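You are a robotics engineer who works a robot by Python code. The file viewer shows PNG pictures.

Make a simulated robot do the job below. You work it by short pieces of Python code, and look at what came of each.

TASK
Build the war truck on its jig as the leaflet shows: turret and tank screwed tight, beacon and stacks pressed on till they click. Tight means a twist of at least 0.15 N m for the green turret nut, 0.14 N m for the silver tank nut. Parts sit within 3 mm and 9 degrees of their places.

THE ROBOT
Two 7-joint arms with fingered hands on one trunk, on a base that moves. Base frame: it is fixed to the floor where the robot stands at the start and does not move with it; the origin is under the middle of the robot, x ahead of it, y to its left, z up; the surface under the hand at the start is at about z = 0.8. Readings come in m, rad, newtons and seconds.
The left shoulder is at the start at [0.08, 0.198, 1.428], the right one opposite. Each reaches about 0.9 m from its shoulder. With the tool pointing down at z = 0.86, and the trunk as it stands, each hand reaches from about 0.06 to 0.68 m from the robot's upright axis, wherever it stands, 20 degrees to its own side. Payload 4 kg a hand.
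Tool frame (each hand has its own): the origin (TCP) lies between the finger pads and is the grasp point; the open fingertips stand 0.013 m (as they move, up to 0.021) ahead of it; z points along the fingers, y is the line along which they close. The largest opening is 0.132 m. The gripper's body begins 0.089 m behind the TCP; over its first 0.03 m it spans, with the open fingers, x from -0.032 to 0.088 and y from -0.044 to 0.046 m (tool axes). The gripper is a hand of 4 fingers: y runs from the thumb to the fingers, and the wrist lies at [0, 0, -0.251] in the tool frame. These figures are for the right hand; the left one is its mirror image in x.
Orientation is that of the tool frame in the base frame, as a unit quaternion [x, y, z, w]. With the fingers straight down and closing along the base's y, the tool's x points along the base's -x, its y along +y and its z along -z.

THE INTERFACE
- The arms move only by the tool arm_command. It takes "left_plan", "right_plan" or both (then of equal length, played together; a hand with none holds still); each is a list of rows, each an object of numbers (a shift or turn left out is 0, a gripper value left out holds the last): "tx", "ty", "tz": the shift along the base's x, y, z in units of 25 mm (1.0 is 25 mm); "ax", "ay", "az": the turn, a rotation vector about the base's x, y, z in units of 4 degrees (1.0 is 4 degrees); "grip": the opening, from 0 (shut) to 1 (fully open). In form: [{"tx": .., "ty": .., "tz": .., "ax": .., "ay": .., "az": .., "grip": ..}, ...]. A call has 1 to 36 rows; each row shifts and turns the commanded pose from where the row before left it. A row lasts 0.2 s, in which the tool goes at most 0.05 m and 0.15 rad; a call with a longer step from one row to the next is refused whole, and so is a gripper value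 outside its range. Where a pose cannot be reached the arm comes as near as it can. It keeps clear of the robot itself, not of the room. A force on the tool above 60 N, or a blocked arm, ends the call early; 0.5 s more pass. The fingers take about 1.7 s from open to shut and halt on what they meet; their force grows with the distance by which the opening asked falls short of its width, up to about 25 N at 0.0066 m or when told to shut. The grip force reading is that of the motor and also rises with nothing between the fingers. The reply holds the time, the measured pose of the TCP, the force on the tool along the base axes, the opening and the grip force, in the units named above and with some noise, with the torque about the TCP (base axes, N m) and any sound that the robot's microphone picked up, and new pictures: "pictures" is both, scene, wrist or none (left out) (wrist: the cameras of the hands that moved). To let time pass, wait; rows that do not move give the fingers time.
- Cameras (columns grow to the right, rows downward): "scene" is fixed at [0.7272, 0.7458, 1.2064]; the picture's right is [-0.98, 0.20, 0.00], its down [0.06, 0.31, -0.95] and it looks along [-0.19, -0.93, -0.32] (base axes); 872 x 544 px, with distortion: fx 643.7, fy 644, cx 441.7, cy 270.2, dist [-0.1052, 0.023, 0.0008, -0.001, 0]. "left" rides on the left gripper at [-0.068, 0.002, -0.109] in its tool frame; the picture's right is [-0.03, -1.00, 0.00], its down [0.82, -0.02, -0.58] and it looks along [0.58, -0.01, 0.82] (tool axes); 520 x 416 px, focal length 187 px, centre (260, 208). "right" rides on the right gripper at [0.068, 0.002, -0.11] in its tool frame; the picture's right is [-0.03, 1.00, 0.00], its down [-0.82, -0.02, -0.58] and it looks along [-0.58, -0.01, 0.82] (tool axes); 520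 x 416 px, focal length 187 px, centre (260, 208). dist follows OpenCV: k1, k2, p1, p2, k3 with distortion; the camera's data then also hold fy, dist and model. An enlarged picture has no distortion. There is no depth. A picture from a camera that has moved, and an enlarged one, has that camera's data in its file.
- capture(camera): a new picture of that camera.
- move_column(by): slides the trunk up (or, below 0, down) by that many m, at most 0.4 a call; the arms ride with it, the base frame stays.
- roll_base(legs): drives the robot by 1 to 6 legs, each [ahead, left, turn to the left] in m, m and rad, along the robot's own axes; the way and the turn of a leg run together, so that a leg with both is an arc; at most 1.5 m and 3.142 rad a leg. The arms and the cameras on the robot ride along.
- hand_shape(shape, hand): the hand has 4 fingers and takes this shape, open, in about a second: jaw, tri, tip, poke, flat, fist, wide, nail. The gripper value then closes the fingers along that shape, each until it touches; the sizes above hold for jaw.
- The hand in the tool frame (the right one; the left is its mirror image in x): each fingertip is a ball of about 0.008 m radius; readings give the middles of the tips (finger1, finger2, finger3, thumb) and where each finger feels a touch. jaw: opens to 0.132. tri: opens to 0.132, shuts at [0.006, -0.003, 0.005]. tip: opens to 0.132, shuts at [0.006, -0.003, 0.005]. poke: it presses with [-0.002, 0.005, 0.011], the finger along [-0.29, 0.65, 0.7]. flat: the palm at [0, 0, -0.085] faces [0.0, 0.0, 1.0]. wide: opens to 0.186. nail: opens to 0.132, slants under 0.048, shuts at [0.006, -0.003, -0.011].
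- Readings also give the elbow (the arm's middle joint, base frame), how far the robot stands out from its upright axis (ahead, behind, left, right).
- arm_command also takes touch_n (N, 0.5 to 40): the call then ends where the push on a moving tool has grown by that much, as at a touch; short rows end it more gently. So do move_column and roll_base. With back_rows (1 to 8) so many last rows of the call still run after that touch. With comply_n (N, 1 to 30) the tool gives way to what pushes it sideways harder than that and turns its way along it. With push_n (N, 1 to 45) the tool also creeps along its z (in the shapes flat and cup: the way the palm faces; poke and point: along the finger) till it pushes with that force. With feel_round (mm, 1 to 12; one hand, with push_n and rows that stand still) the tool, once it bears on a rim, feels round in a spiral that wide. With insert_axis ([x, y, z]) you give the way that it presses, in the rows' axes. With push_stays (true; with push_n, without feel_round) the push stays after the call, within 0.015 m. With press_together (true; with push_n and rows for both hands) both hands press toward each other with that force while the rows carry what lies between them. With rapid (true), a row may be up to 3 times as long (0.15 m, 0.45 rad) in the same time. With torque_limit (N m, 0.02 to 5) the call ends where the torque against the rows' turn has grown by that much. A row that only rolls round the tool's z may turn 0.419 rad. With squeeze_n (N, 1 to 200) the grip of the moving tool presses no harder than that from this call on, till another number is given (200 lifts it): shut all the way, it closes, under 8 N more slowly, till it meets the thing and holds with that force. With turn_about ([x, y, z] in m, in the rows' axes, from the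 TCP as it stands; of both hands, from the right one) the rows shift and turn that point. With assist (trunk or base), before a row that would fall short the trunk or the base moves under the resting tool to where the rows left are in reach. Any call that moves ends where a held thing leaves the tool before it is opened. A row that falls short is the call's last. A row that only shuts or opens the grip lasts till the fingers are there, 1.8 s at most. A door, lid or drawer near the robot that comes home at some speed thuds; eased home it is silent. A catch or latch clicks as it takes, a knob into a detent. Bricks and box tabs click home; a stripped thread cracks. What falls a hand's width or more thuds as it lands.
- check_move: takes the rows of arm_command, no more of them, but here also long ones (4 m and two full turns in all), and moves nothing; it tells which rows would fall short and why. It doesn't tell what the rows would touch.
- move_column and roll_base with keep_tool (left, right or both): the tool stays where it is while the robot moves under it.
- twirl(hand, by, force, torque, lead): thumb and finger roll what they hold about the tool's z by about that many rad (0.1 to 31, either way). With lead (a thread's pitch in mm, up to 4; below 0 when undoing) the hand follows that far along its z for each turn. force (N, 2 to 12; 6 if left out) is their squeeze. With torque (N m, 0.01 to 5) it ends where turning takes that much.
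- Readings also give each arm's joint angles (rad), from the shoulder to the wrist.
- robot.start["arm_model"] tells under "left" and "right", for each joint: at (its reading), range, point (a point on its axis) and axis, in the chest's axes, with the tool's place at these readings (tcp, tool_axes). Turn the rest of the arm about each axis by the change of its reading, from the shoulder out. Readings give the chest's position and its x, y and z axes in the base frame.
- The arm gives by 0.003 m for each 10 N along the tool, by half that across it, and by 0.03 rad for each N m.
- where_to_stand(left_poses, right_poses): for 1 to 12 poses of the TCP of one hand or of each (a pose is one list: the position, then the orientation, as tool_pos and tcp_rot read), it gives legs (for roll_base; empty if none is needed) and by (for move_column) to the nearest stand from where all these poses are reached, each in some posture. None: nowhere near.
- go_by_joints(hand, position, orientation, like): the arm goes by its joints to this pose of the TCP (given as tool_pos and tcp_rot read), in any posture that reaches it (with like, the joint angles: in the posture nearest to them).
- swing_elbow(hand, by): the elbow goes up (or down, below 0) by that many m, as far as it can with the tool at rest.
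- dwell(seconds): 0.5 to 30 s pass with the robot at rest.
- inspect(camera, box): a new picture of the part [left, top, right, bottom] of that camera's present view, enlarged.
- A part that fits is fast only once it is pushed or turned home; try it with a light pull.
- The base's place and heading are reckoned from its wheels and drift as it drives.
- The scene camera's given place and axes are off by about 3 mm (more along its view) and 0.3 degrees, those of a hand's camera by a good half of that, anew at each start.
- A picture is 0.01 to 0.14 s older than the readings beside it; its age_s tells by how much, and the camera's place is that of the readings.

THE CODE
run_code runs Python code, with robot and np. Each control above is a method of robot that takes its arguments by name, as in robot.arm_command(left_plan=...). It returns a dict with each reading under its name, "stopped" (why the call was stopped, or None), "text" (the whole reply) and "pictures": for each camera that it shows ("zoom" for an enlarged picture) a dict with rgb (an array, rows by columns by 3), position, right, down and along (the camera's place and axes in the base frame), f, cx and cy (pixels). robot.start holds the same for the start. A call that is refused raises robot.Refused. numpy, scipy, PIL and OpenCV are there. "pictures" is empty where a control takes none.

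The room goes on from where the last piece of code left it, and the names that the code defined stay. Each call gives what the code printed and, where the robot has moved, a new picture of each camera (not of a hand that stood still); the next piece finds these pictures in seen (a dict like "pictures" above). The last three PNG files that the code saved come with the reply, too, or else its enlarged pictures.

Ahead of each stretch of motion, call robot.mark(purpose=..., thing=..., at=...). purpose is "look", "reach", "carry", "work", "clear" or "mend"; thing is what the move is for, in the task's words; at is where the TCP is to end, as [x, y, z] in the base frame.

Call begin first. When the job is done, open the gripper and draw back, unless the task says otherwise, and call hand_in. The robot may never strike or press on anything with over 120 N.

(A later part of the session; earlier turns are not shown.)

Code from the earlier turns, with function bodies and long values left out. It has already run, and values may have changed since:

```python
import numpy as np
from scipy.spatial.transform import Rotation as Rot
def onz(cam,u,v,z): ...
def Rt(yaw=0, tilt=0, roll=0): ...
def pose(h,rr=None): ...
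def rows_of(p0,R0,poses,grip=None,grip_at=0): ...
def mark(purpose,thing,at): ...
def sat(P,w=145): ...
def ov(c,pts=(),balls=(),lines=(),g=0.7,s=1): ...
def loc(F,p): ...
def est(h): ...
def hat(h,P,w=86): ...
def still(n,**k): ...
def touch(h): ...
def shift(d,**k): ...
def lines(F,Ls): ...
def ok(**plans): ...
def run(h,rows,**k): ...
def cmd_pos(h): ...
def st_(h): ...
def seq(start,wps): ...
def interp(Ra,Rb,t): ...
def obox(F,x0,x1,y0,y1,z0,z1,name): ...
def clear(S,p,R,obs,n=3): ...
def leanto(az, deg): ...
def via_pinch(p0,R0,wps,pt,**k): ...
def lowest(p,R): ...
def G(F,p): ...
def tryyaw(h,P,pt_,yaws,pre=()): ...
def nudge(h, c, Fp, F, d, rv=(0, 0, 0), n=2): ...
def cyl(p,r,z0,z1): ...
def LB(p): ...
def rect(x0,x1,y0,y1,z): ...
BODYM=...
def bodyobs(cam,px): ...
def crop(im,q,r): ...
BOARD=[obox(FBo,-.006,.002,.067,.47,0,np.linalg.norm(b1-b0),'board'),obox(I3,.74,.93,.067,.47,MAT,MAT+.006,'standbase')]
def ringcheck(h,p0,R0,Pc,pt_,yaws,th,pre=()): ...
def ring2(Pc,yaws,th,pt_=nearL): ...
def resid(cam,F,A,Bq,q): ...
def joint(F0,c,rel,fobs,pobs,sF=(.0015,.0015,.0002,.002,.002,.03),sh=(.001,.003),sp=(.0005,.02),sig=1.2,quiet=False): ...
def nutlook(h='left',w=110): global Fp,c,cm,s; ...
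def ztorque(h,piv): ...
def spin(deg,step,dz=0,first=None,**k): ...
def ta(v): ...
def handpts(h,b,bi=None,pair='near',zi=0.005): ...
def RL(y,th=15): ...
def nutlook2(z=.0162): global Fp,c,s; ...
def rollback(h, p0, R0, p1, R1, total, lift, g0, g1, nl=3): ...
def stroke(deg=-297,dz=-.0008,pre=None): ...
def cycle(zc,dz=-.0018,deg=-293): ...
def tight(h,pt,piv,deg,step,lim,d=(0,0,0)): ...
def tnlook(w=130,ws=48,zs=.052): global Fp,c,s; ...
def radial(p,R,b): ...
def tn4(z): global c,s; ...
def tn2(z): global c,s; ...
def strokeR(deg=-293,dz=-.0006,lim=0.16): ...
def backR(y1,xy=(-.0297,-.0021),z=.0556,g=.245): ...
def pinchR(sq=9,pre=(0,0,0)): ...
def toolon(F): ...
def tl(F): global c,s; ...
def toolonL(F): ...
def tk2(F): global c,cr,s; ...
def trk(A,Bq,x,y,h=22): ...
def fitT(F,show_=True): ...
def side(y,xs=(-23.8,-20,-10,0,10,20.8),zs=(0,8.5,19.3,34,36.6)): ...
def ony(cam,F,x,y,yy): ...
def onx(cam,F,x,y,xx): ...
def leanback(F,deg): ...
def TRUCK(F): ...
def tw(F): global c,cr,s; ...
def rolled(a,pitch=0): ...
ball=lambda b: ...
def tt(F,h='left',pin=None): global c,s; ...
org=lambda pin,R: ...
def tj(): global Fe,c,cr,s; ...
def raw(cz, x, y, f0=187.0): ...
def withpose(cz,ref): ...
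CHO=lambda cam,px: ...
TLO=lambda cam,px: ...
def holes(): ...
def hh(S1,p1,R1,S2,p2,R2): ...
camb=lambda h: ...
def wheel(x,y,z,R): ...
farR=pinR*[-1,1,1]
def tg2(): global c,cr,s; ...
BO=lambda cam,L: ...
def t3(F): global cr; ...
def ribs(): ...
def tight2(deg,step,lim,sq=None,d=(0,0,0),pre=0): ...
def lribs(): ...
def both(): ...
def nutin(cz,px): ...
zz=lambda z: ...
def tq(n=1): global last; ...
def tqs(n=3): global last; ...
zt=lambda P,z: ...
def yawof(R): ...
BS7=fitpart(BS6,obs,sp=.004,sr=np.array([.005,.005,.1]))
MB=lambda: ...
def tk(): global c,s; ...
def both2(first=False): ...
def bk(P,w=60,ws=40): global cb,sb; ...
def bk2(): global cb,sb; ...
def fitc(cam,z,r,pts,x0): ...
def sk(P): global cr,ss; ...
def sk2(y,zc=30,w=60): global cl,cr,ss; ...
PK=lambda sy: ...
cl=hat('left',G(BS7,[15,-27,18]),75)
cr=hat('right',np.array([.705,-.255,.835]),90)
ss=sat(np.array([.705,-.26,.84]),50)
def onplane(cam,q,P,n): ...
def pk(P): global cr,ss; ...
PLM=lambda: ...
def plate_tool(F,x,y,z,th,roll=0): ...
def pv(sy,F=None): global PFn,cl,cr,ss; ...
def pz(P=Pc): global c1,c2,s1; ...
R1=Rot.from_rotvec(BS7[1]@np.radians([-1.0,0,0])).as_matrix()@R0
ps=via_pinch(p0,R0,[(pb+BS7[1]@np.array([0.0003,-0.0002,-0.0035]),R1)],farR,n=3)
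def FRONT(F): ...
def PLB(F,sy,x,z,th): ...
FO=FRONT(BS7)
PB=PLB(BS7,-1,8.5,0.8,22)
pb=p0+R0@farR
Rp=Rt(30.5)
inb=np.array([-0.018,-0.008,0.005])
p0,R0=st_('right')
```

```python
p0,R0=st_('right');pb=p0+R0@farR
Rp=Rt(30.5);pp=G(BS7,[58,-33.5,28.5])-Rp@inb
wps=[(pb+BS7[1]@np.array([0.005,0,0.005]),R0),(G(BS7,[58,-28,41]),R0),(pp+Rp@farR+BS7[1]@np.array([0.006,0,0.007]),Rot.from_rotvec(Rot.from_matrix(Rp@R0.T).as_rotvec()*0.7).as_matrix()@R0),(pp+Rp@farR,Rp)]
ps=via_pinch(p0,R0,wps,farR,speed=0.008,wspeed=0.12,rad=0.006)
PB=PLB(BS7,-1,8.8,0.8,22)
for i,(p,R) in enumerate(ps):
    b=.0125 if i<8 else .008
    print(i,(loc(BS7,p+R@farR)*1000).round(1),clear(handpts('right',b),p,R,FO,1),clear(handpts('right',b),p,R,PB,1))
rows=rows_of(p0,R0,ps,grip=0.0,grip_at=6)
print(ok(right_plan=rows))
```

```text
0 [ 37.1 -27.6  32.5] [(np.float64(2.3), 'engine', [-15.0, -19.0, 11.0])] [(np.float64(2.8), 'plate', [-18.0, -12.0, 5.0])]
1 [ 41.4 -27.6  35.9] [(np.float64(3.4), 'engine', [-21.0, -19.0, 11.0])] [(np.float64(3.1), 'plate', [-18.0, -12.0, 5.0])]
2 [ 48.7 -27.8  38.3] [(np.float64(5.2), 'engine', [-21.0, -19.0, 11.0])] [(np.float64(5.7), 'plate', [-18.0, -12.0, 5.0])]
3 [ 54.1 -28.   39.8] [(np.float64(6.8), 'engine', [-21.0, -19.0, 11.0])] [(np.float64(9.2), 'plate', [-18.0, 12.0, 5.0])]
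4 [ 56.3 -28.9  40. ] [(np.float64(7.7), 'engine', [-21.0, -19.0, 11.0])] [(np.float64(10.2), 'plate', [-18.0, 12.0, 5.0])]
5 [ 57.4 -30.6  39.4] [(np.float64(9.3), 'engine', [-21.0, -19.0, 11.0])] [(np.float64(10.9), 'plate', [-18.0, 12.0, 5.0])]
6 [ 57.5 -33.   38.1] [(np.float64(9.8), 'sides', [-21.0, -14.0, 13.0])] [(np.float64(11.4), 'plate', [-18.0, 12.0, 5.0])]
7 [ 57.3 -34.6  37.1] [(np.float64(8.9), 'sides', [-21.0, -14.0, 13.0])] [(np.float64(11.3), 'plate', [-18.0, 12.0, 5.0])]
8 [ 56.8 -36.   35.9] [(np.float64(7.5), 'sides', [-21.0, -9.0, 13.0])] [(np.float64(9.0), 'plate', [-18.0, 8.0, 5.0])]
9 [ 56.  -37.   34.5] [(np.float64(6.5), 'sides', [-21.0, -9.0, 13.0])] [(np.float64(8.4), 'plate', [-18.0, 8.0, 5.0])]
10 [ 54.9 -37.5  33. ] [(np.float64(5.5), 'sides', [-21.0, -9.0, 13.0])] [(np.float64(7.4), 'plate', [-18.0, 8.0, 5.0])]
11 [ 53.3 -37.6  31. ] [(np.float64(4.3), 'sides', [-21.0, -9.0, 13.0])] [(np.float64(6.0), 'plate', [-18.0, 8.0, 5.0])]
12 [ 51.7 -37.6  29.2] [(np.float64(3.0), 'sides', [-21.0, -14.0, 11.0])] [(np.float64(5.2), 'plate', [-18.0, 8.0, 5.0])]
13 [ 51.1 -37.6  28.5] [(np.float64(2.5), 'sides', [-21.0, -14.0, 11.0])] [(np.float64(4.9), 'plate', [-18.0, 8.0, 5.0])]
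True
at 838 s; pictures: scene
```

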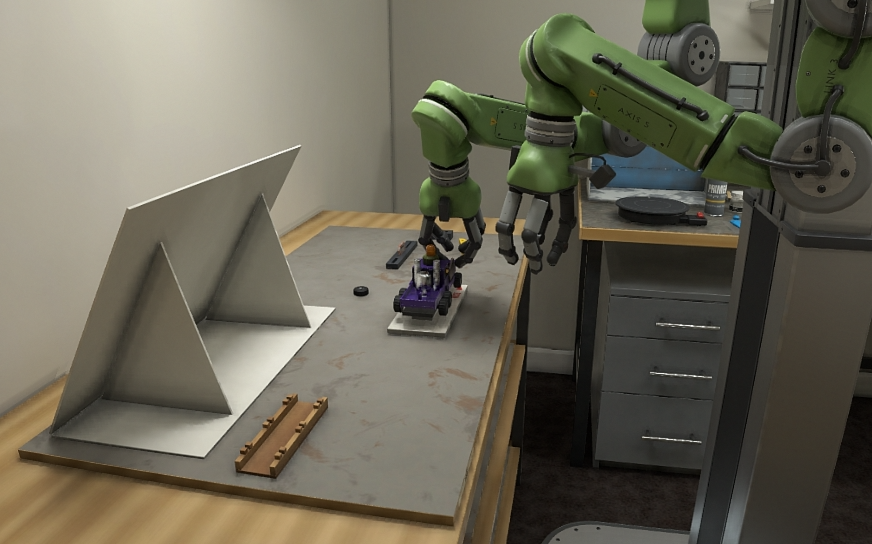

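```python
ps=via_pinch(p0,R0,wps,farR,speed=0.007,wspeed=0.10,rad=0.006)
rows=rows_of(p0,R0,ps,grip=0.0,grip_at=8)
mark('reach','armour plate',ps[-1][0])
run('right',rows+still(1))
touch('right')
def pv2(sy,F=None,pt=None):
    global cr,ss,cl
    F=F or BS7
    cr=hat('right',G(F,[28,sy*27,20]),90);ss=sat(G(F,[25,sy*30,22]),48);cl=hat('left',G(F,[25,sy*27,22]),70)
    L=lines(F,BODYM[:2]+PK(sy));bl=[(cr['tp']+cr['tR']@pt,.008)] if pt is not None else []
    ov(cr,s=2,g=.7,lines=L,balls=bl).save('a.png');ov(ss,s=2,g=.6,lines=L,balls=bl).save('b.png');ov(cl,s=2,g=.6,lines=L,balls=bl).save('c.png')
    if bl: print('pusher',(loc(F,bl[0][0])*1000).round(1))
pv2(-1,pt=inb)
```

```text
t 841.6 stopped: None
right [ 0.5348 -0.0262  0.8887] yaw,pitch,roll [30.7  0.4  0.2] F [ 0.1 -0.4 -0.3] M [-0.03 -0.01  0.  ] w 0.0 gf 4.5 q [-0.42 -0.26  0.47  1.76  2.09  2.59  0.41]
["right joints allow a turn about the tool's z of: [2.618, -3.665]"]
[[0.0173, 0.0062, 0.0052], [-0.0178, 0.0049, 0.0057], [-0.0184, -0.0069, 0.0049], [0.0195, -0.0055, 0.0052]] []
pusher [ 59.6 -33.1  28.6]
at 842 s; pictures: scene, right, a.png, b.png, c.png
```

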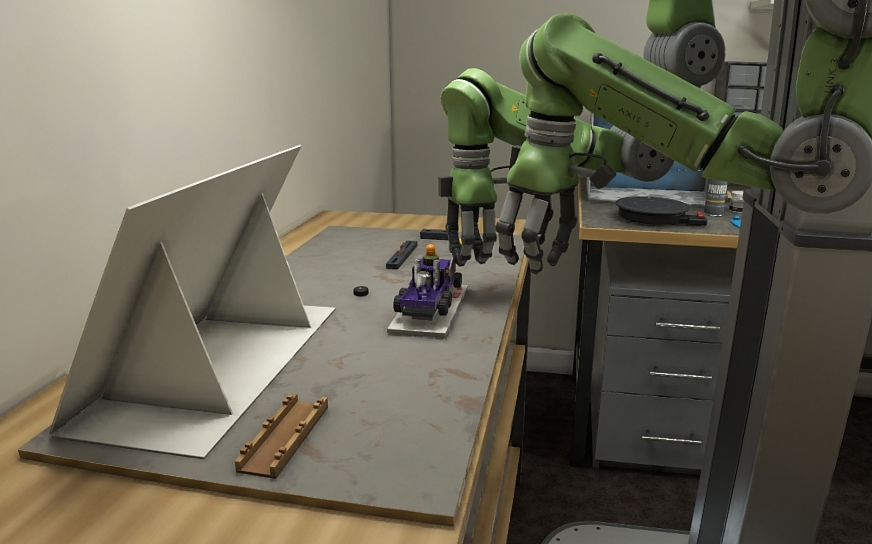

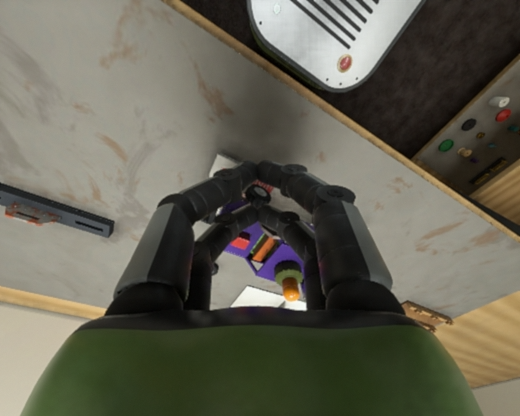

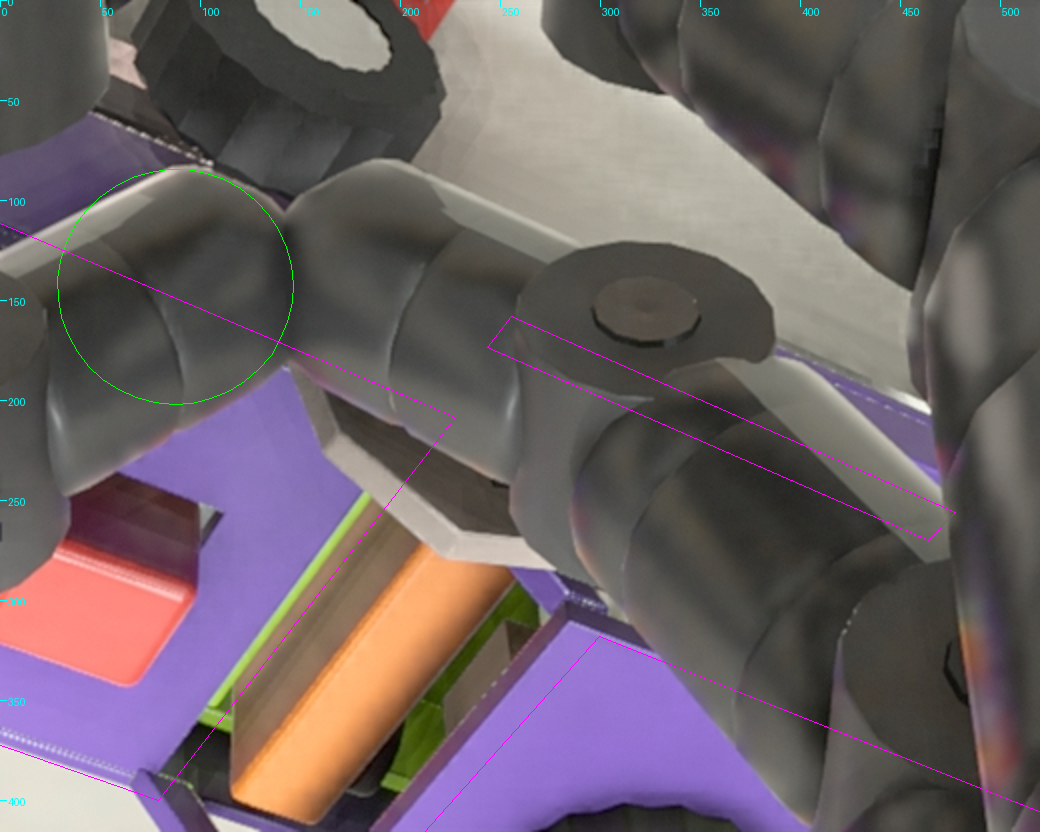

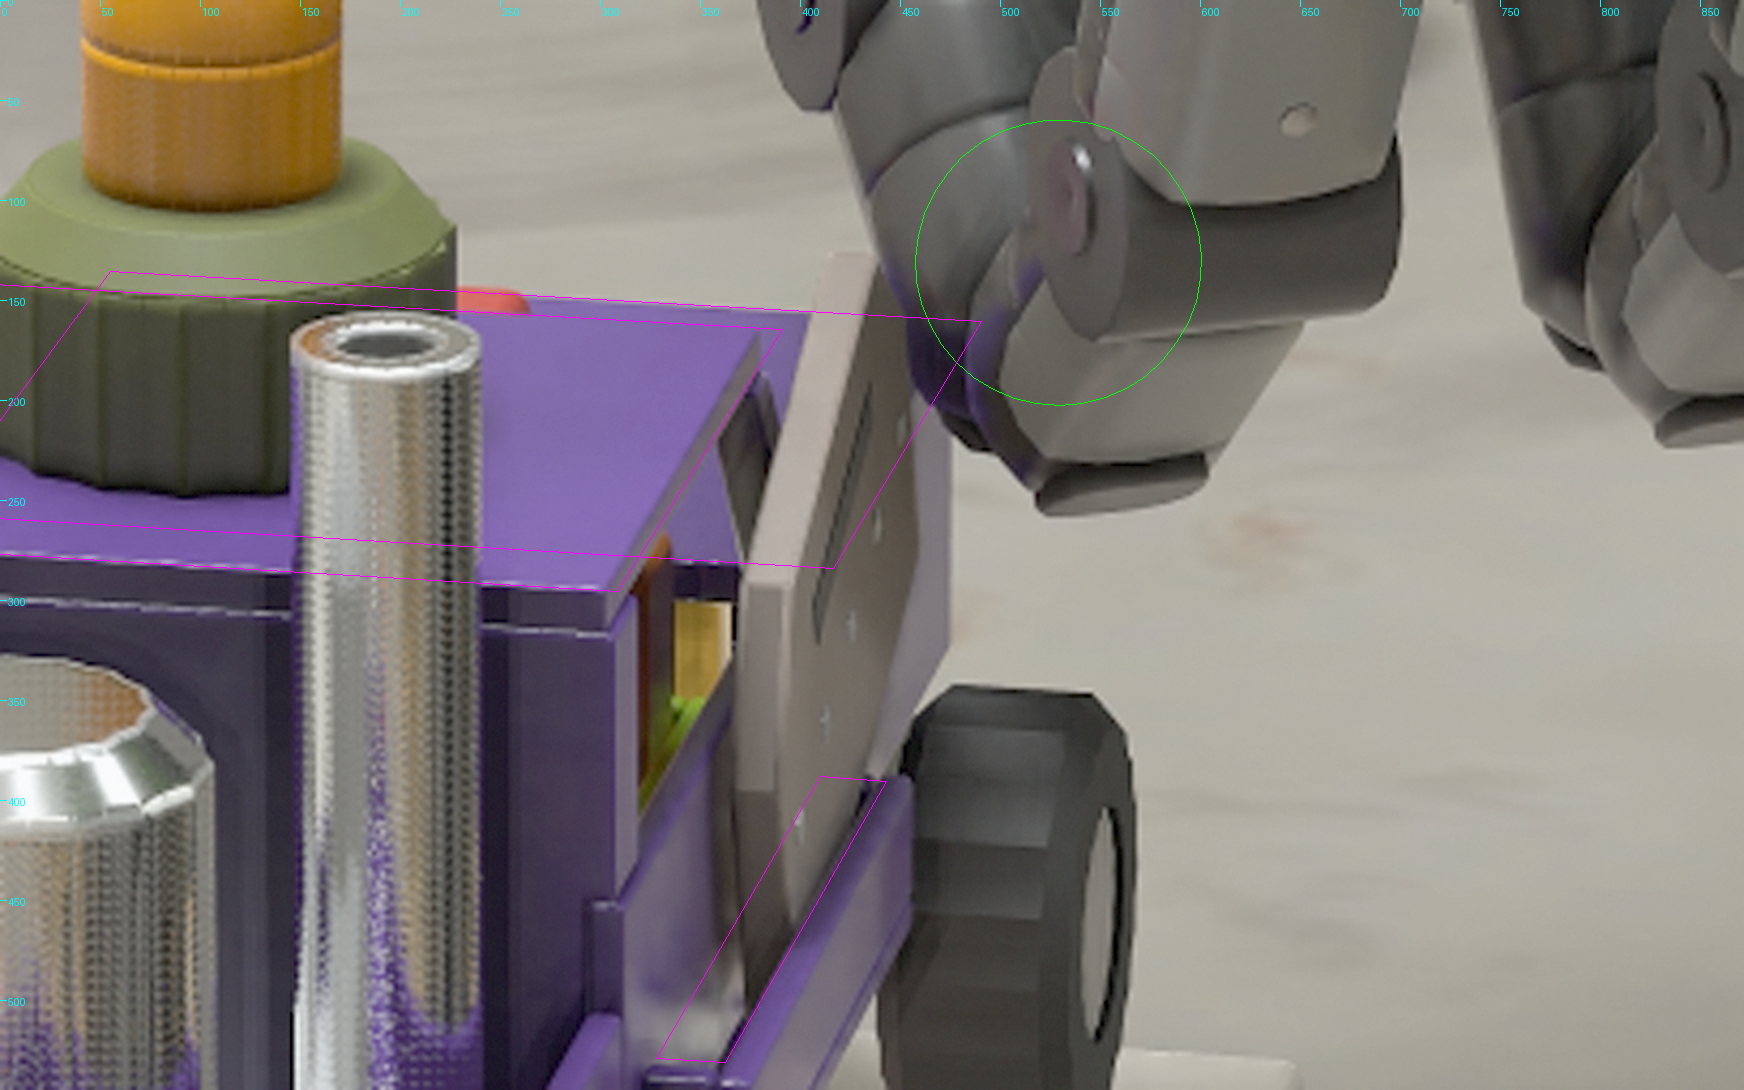

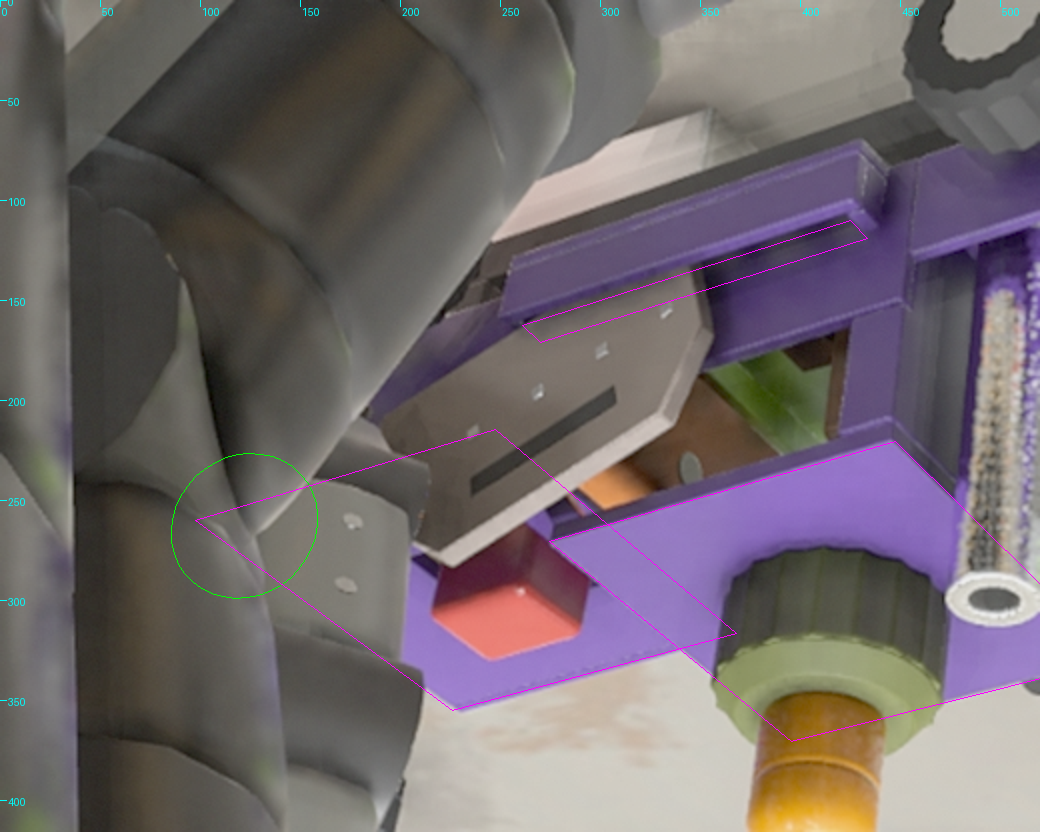

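```python
p0,R0=st_('right');print(loc(BS7,p0+R0@inb)*1000)
d=BS7[1]@np.array([-0.025,0.0,-0.0028])
mark('work','armour plate',p0+d)
run('right',[shift(d/10) for _ in range(10)]+still(1),touch_n=2.0)
touch('right')
pv2(-1,pt=inb)
```

```text
[ 58.2981 -33.6252  28.45  ]
t 844.0 stopped: None
right [0.534  0.0014 0.8848] yaw,pitch,roll [30.8  0.4  0.2] F [ 0.   0.2 -0.5] M [-0.01 -0.    0.04] w 0.0 gf 3.8 q [-0.49 -0.22  0.44  1.74  2.11  2.57  0.5 ]
["right joints allow a turn about the tool's z of: [2.618, -3.84]"]
[[0.0173, 0.0062, 0.0052], [-0.0178, 0.0049, 0.0057], [-0.0184, -0.0069, 0.0049], [0.0195, -0.0055, 0.0052]] []
pusher [ 33.2 -32.8  25.2]
at 844 s; pictures: scene, right, a.png, b.png, c.png
```

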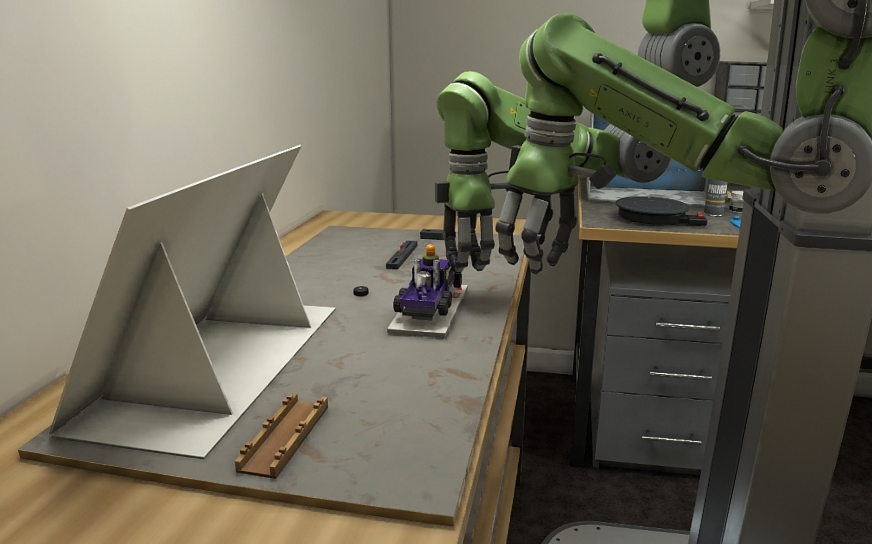

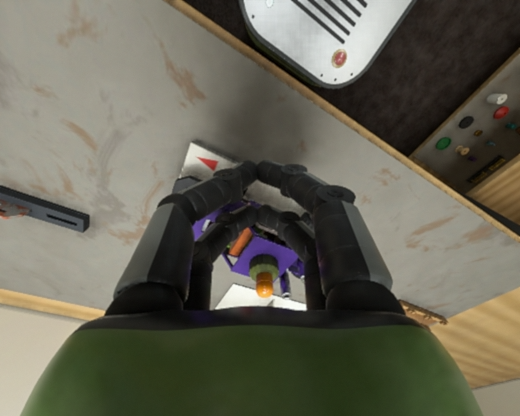

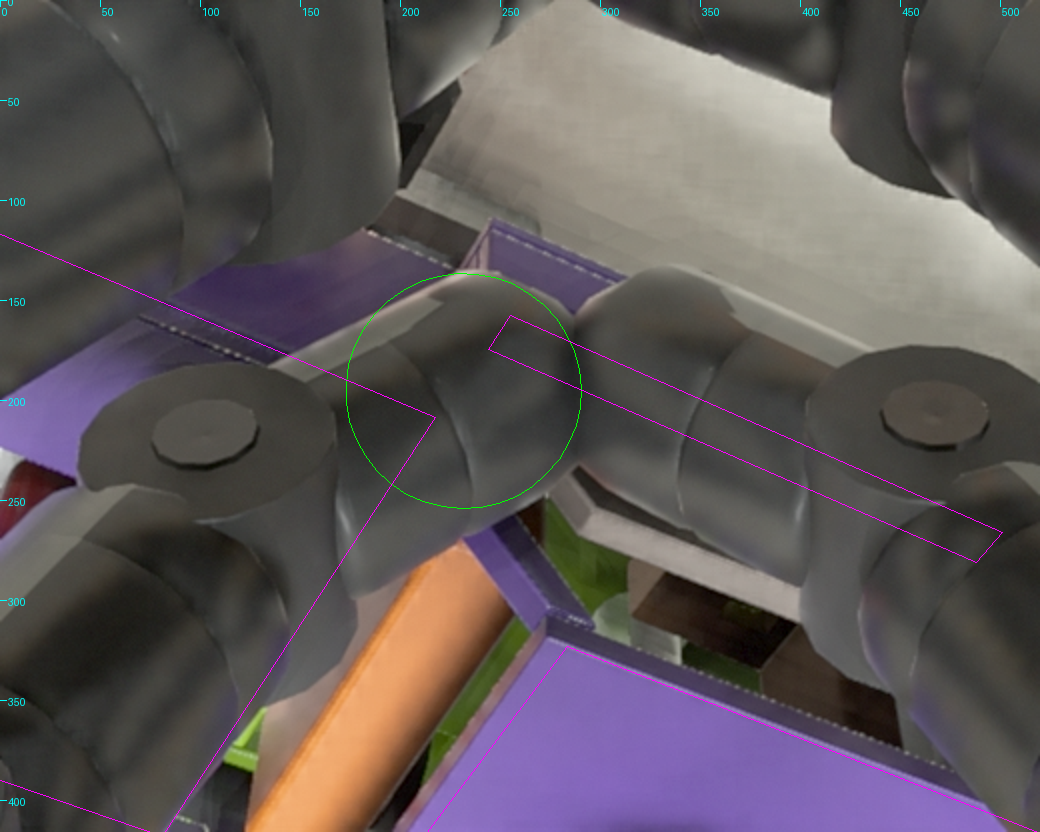

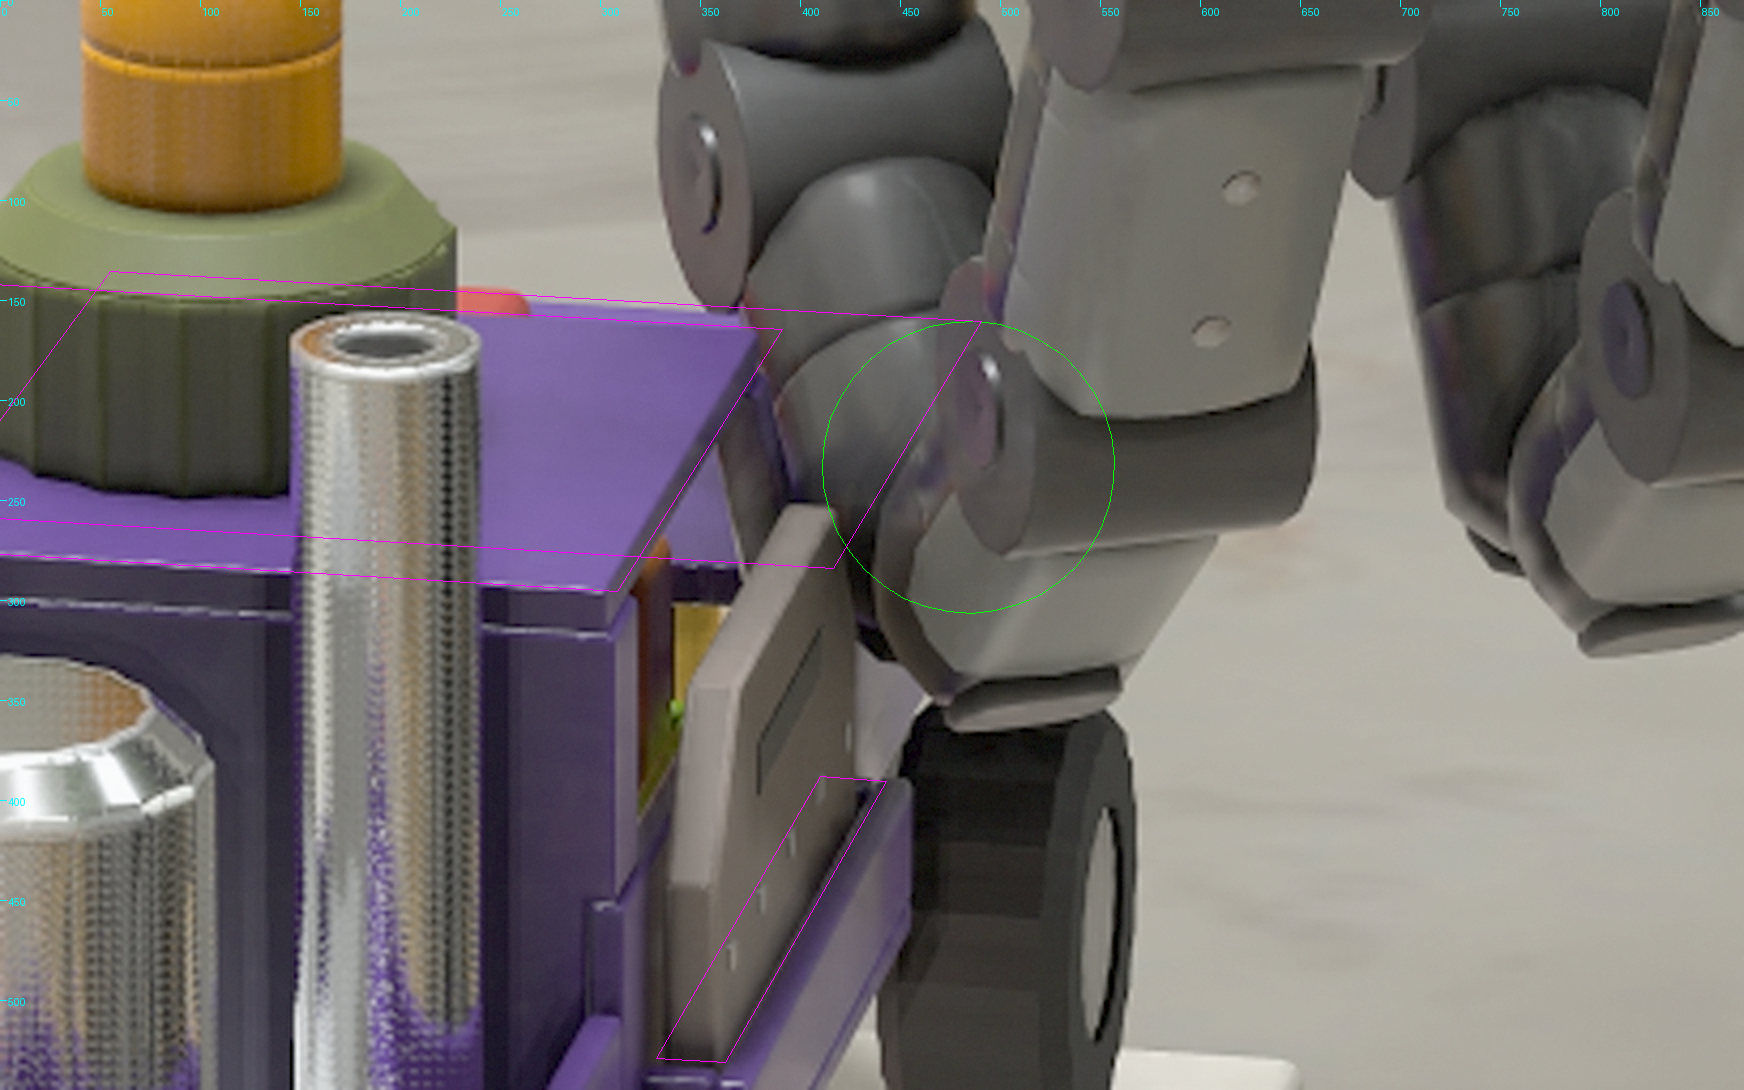

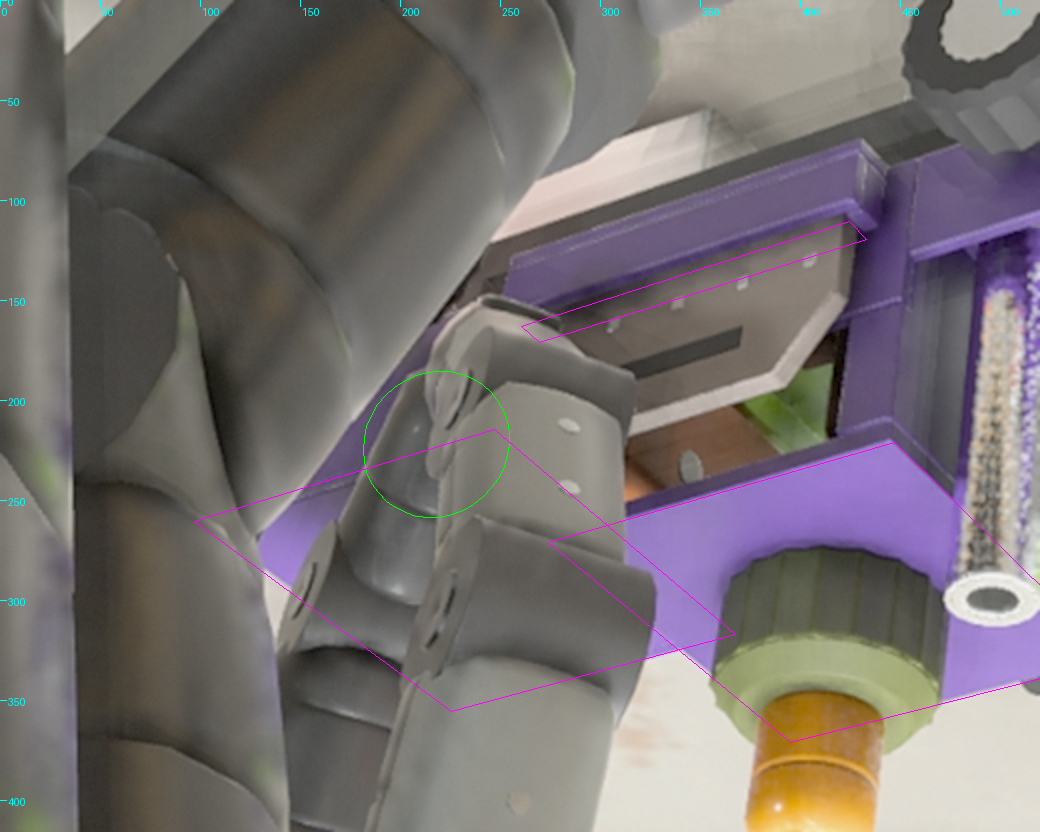

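```python
p0,R0=st_('right');pb=p0+R0@farR
Rg=Rt(90.5);PA=np.array([0.7063,-0.2373,0.8342])
wps=[(pb+BS7[1]@np.array([0.008,-0.004,0.012]),R0),(pb+BS7[1]@np.array([0.04,0,0.04]),None),(PA+np.array([0.010,0.0,0.05]),Rg),(PA+np.array([0.010,0,0.028]),Rg)]
ps=via_pinch(p0,R0,wps,farR,speed=0.03,wspeed=0.12,rad=0.03)
for i,(p,R) in enumerate(ps): print(i,(loc(BS7,p+R@farR)*1000).round(1),clear(handpts('right',.008 if i<4 else .016),p,R,FO+[BOARD] if not isinstance(BOARD,list) else FO+BOARD,1))
rows=rows_of(p0,R0,ps,grip=0.014/0.132,grip_at=4)
print(ok(right_plan=rows))
Fp=(G(BS7,[-16.5,-27.3,0.8]),BS7[1])
ov(cl,s=2,g=.6,lines=lines(Fp,PLM())).save('a.png')
```

```text
0 [ 30.9 -39.6  32.4] [(np.float64(6.8), 'sides', [-21.0, -14.0, 11.0])]
1 [ 44.9 -40.   46.9] [(np.float64(19.4), 'sides', [-21.0, -9.0, 13.0])]
2 [ 67.8 -33.9  61.8] [(np.float64(33.0), 'sides', [-21.0, -9.0, 13.0])]
3 [ 90.7 -17.8  61.4] [(np.float64(33.0), 'sides', [-21.0, 9.0, 13.0])]
4 [112.6  -0.2  57.6] [(np.float64(35.6), 'sides', [-21.0, 22.0, 11.0])]
5 [134.5  17.4  53.8] [(np.float64(49.0), 'sides', [-21.0, 22.0, 11.0])]
6 [156.4  35.   50. ] [(np.float64(65.8), 'sides', [-18.0, 33.0, -6.0])]
7 [178.4  52.6  46.2] [(np.float64(86.0), 'sides', [-18.0, 33.0, -6.0])]
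8 [200.3  70.3  42.4] [(np.float64(109.1), 'sides', [-18.0, 33.0, -6.0])]
9 [222.2  87.9  38.7] [(np.float64(135.1), 'sides', [-18.0, 33.0, -6.0])]
10 [244.1 105.5  34.9] [(np.float64(162.6), 'sides', [-18.0, 37.0, -15.0])]
11 [266.  123.1  31.1] [(np.float64(191.1), 'sides', [-18.0, 39.0, -20.0])]
12 [274.  129.6  16.2] [(np.float64(199.6), 'sides', [-18.0, 45.0, -34.0])]
13 [274.  129.7   7.7] [(np.float64(198.3), 'sides', [-18.0, 45.0, -34.0])]
True
at 844 s; pictures: scene, a.png
```

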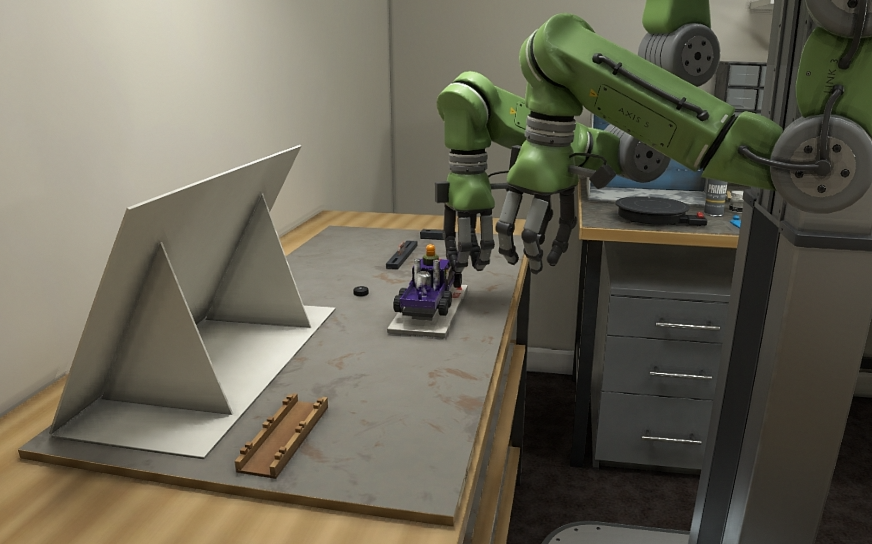

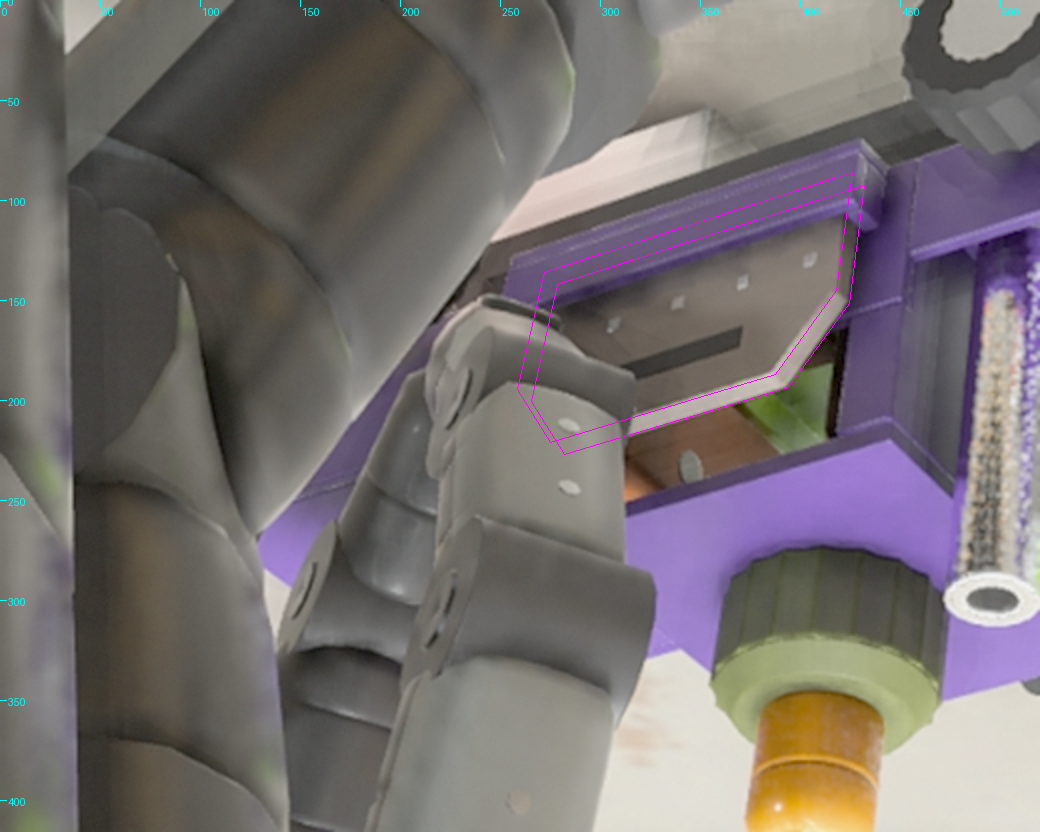

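```python
ps=via_pinch(p0,R0,wps[:2]+[(PA+np.array([0.010,0.0,0.045]),Rg),(PA+np.array([0.010,0,0.034]),Rg)],farR,speed=0.028,wspeed=0.12,rad=0.03)
rows=rows_of(p0,R0,ps,grip=0.014/0.132,grip_at=4)
mark('reach','armour plate',PA-Rg@farR)
run('right',rows+still(1))
PFA=(np.array([0.7063,-0.2365+0.0367,0.8415-0.0255]),np.array([[0,1,0],[-1,0,0],[0,0,1.]]))
cr=hat('right',np.array([0.7063,-0.222,0.83]),70);ov(cr,s=2,g=.7,lines=lines(PFA,PLM())).save('a.png');ov(cr,s=2,g=.6).save('c.png')
ss=sat(np.array([0.7063,-0.222,0.84]),40);ov(ss,s=1,g=.7,lines=lines(PFA,PLM())).save('b.png')
```

```text
t 848.0 stopped: None
right [ 0.7172 -0.2549  0.8737] yaw,pitch,roll [90.4 -0.2  0.5] F [-0.8 -0.2  0.7] M [-0.04  0.04 -0.03] w 0.0137 gf 0.1 q [ 0.21  0.23  0.48  1.05  2.38  2.2  -0.99]
["right joints allow a turn about the tool's z of: [4.014, -2.094]"]
at 848 s; pictures: scene, right, a.png, c.png, b.png
```

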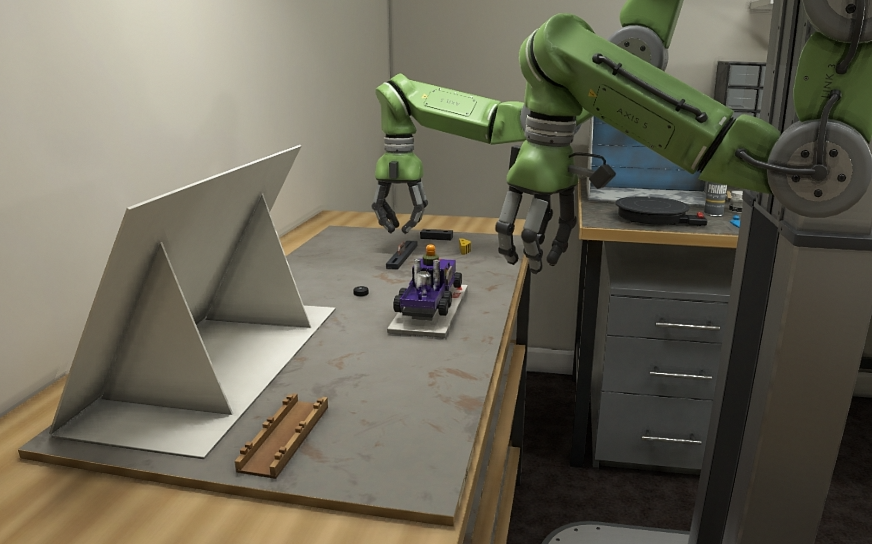

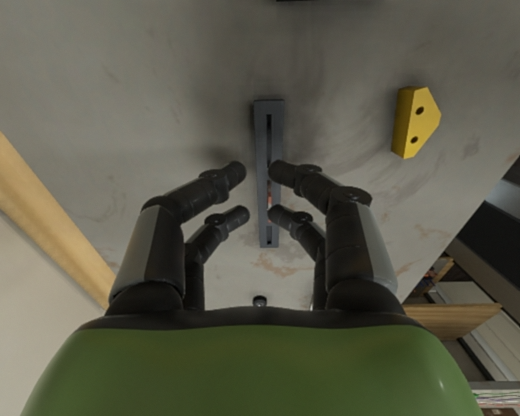

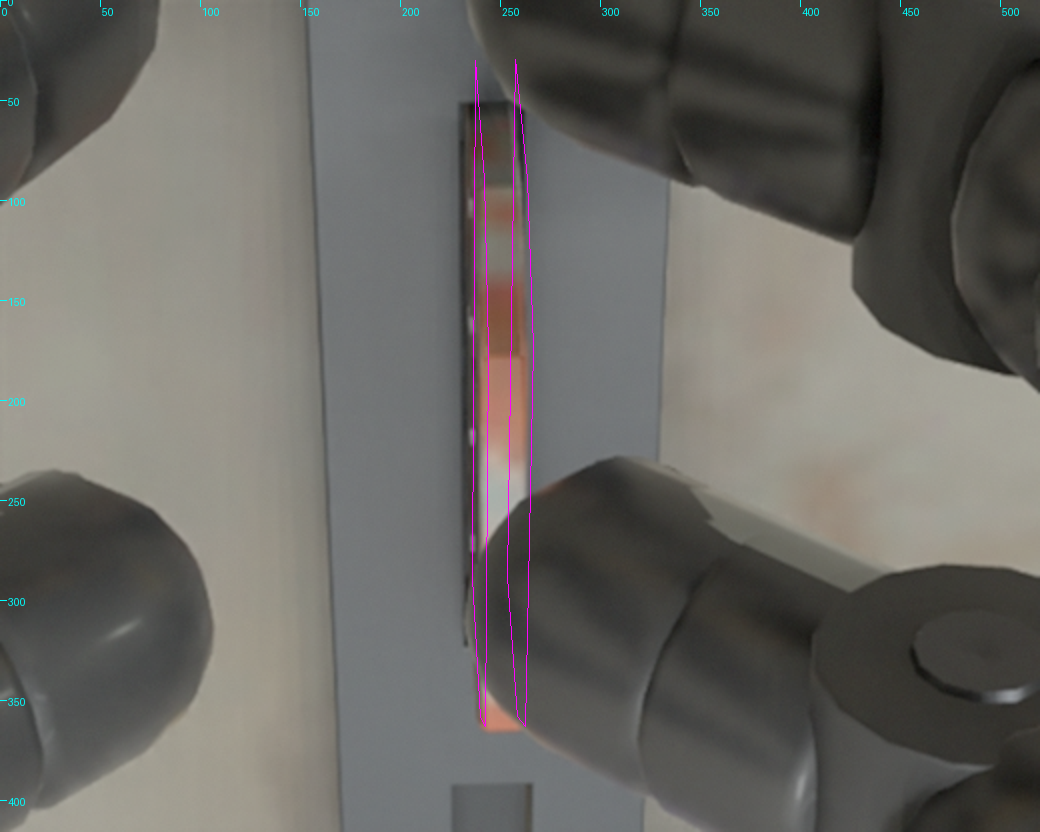

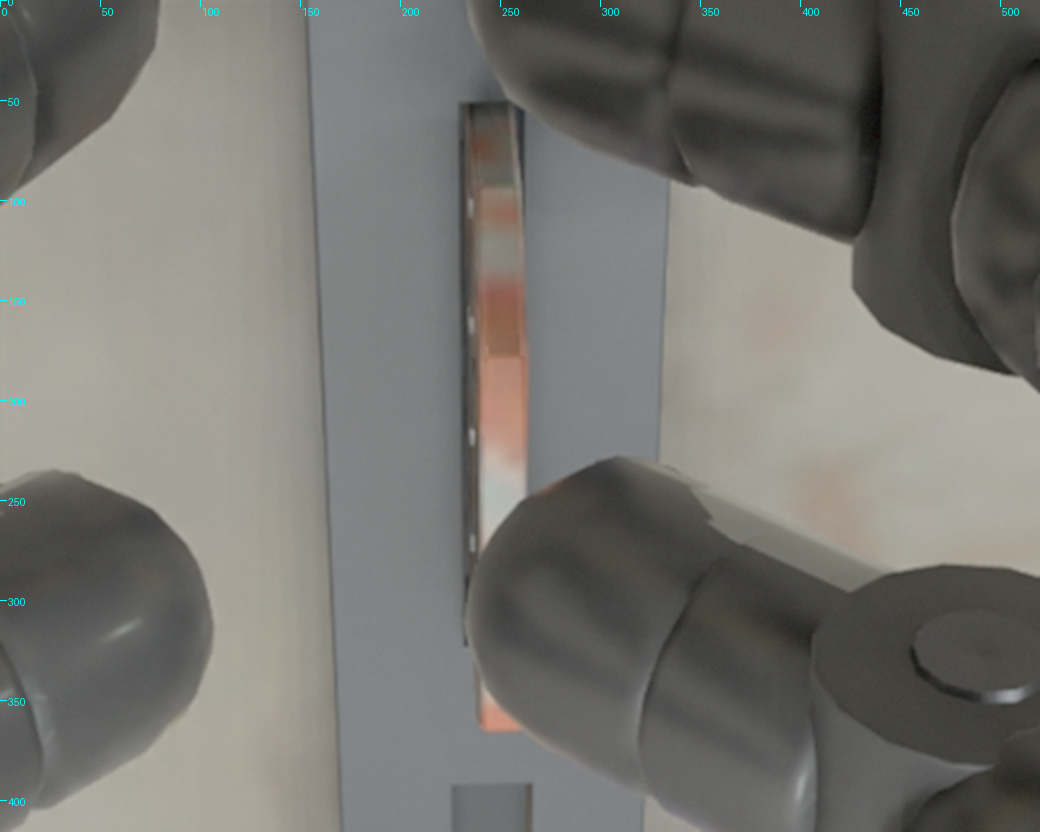

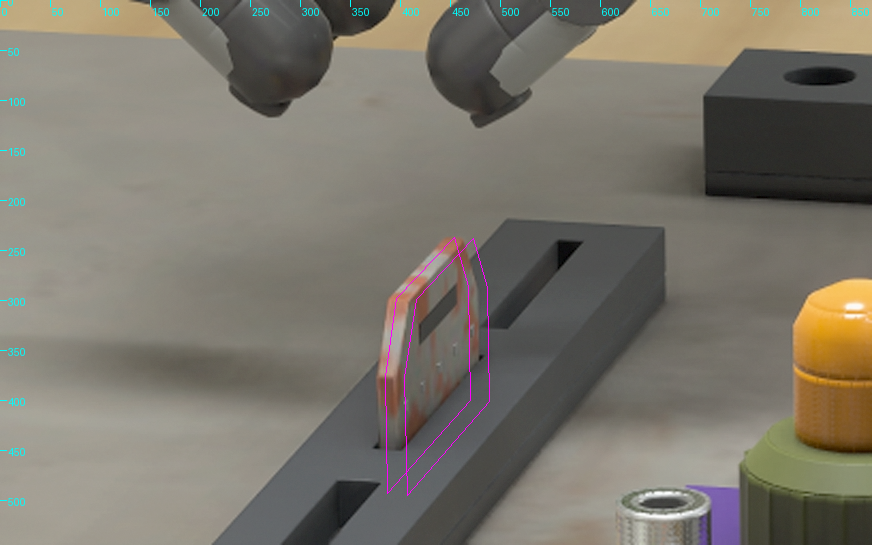

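```python
RAMd=hat('right',np.array([0.59,-0.29,0.825]),90);ov(RAMd,s=2,g=.7).save('c.png')
a=onz(cr,504/2,355/2,0.8415);b_=onz(cr,503/2,730/2,0.8415);print(a,b_)
pe,Re=cr['tp'],cr['tR'];p0,R0=st_('right');print(pe,p0,pe-p0)
for i in range(3): print(est('right')[0])
```

```text
[ 0.7067 -0.236   0.8415] [ 0.7065 -0.2062  0.8415]
[ 0.7171 -0.2551  0.8736] [ 0.7168 -0.2549  0.8731] [ 0.0003 -0.0002  0.0004]
[ 0.7171 -0.2551  0.8736]
[ 0.7171 -0.2551  0.8736]
[ 0.7171 -0.2551  0.8736]
at 848 s; pictures: scene, c.png
```

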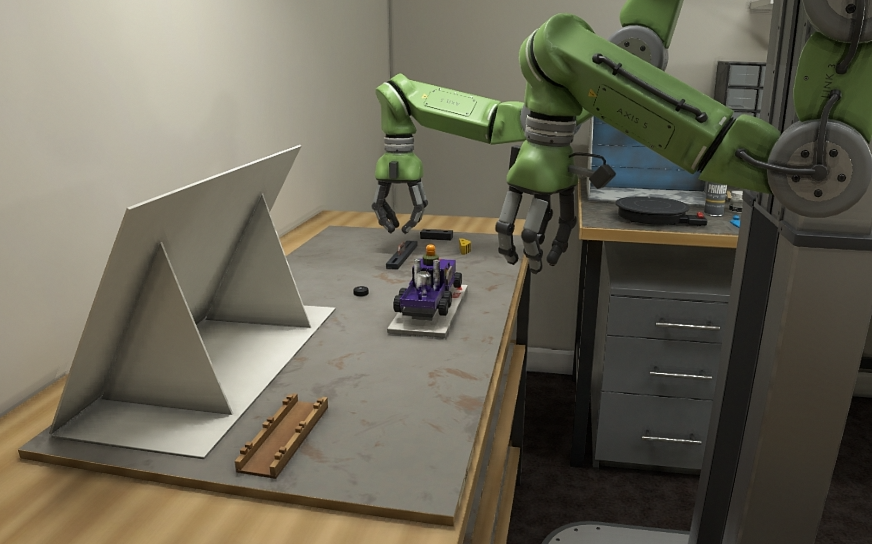

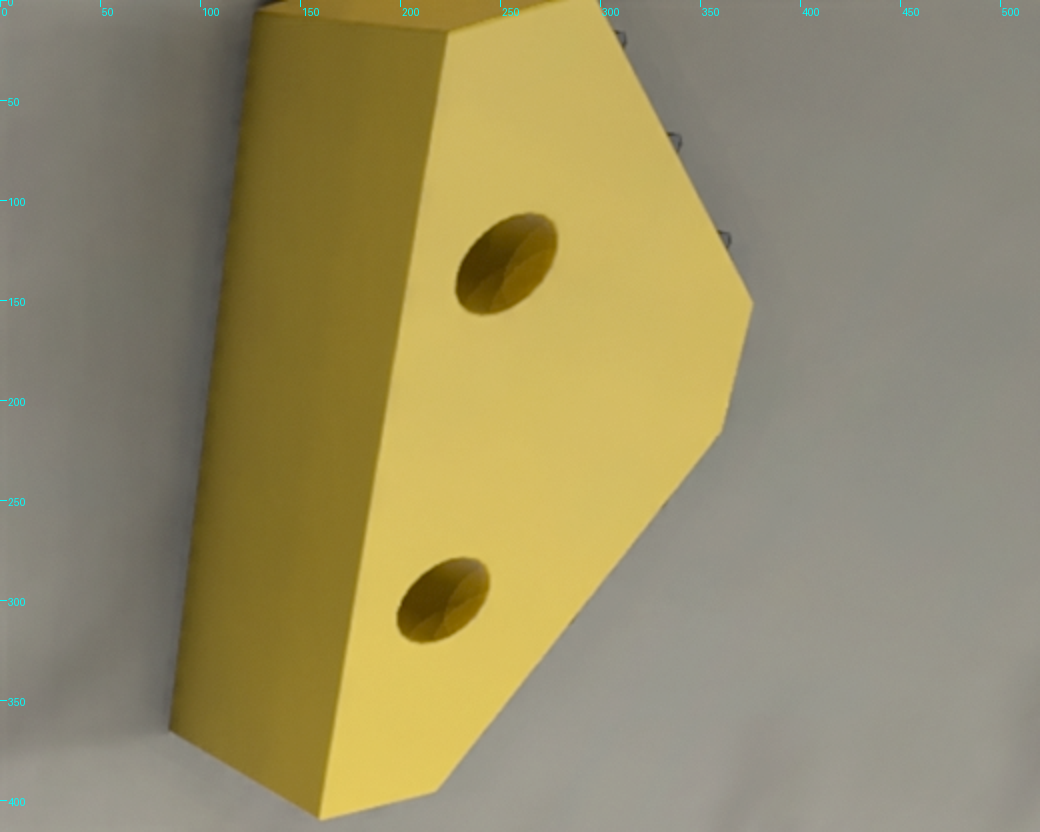

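```python
RAMd=hat('right',np.array([0.59,-0.292,0.825]),110);ov(RAMd,s=2,g=.7).save('c.png')
RAMs2=sat(np.array([0.59,-0.29,0.823]),30)
PA=np.array([0.7066,-0.2365,0.8340]);Rg=Rt(90.4)
pb=pe+Re@farR
ps=via_pinch(pe,Re,[(PA+np.array([0.001,0,0.02]),Rg),(PA,Rg)],farR,speed=0.009,rad=0.008)
run('right',rows_of(pe,Re,ps)+still(1),touch_n=4)
PFA=(np.array([0.7066,-0.236+0.0367,0.8415-0.0255]),np.array([[0,1,0],[-1,0,0],[0,0,1.]]))
cr=hat('right',np.array([0.7063,-0.225,0.835]),80);ov(cr,s=2,g=.7,lines=lines(PFA,PLM()),pts=[cr['tp']+cr['tR']@farR]).save('a.png')
ss=sat(np.array([0.7063,-0.232,0.835]),40);ov(ss,s=1,g=.7,lines=lines(PFA,PLM())).save('b.png');print(loc(PFA,cr['tp']+cr['tR']@farR)*1000)
```

```text
t 850.2 stopped: None
right [ 0.7071 -0.2537  0.839 ] yaw,pitch,roll [90.5  0.4 -0.3] F [ 0.4  0.2 -0.3] M [-0.01 -0.    0.01] w 0.0137 gf 0.1 q [ 0.21  0.22  0.42  1.04  2.43  2.08 -0.92]
["right joints allow a turn about the tool's z of: [3.84, -2.094]"]
[36.9813 -0.018  17.7464]
at 850 s; pictures: scene, right, c.png, a.png, b.png
```

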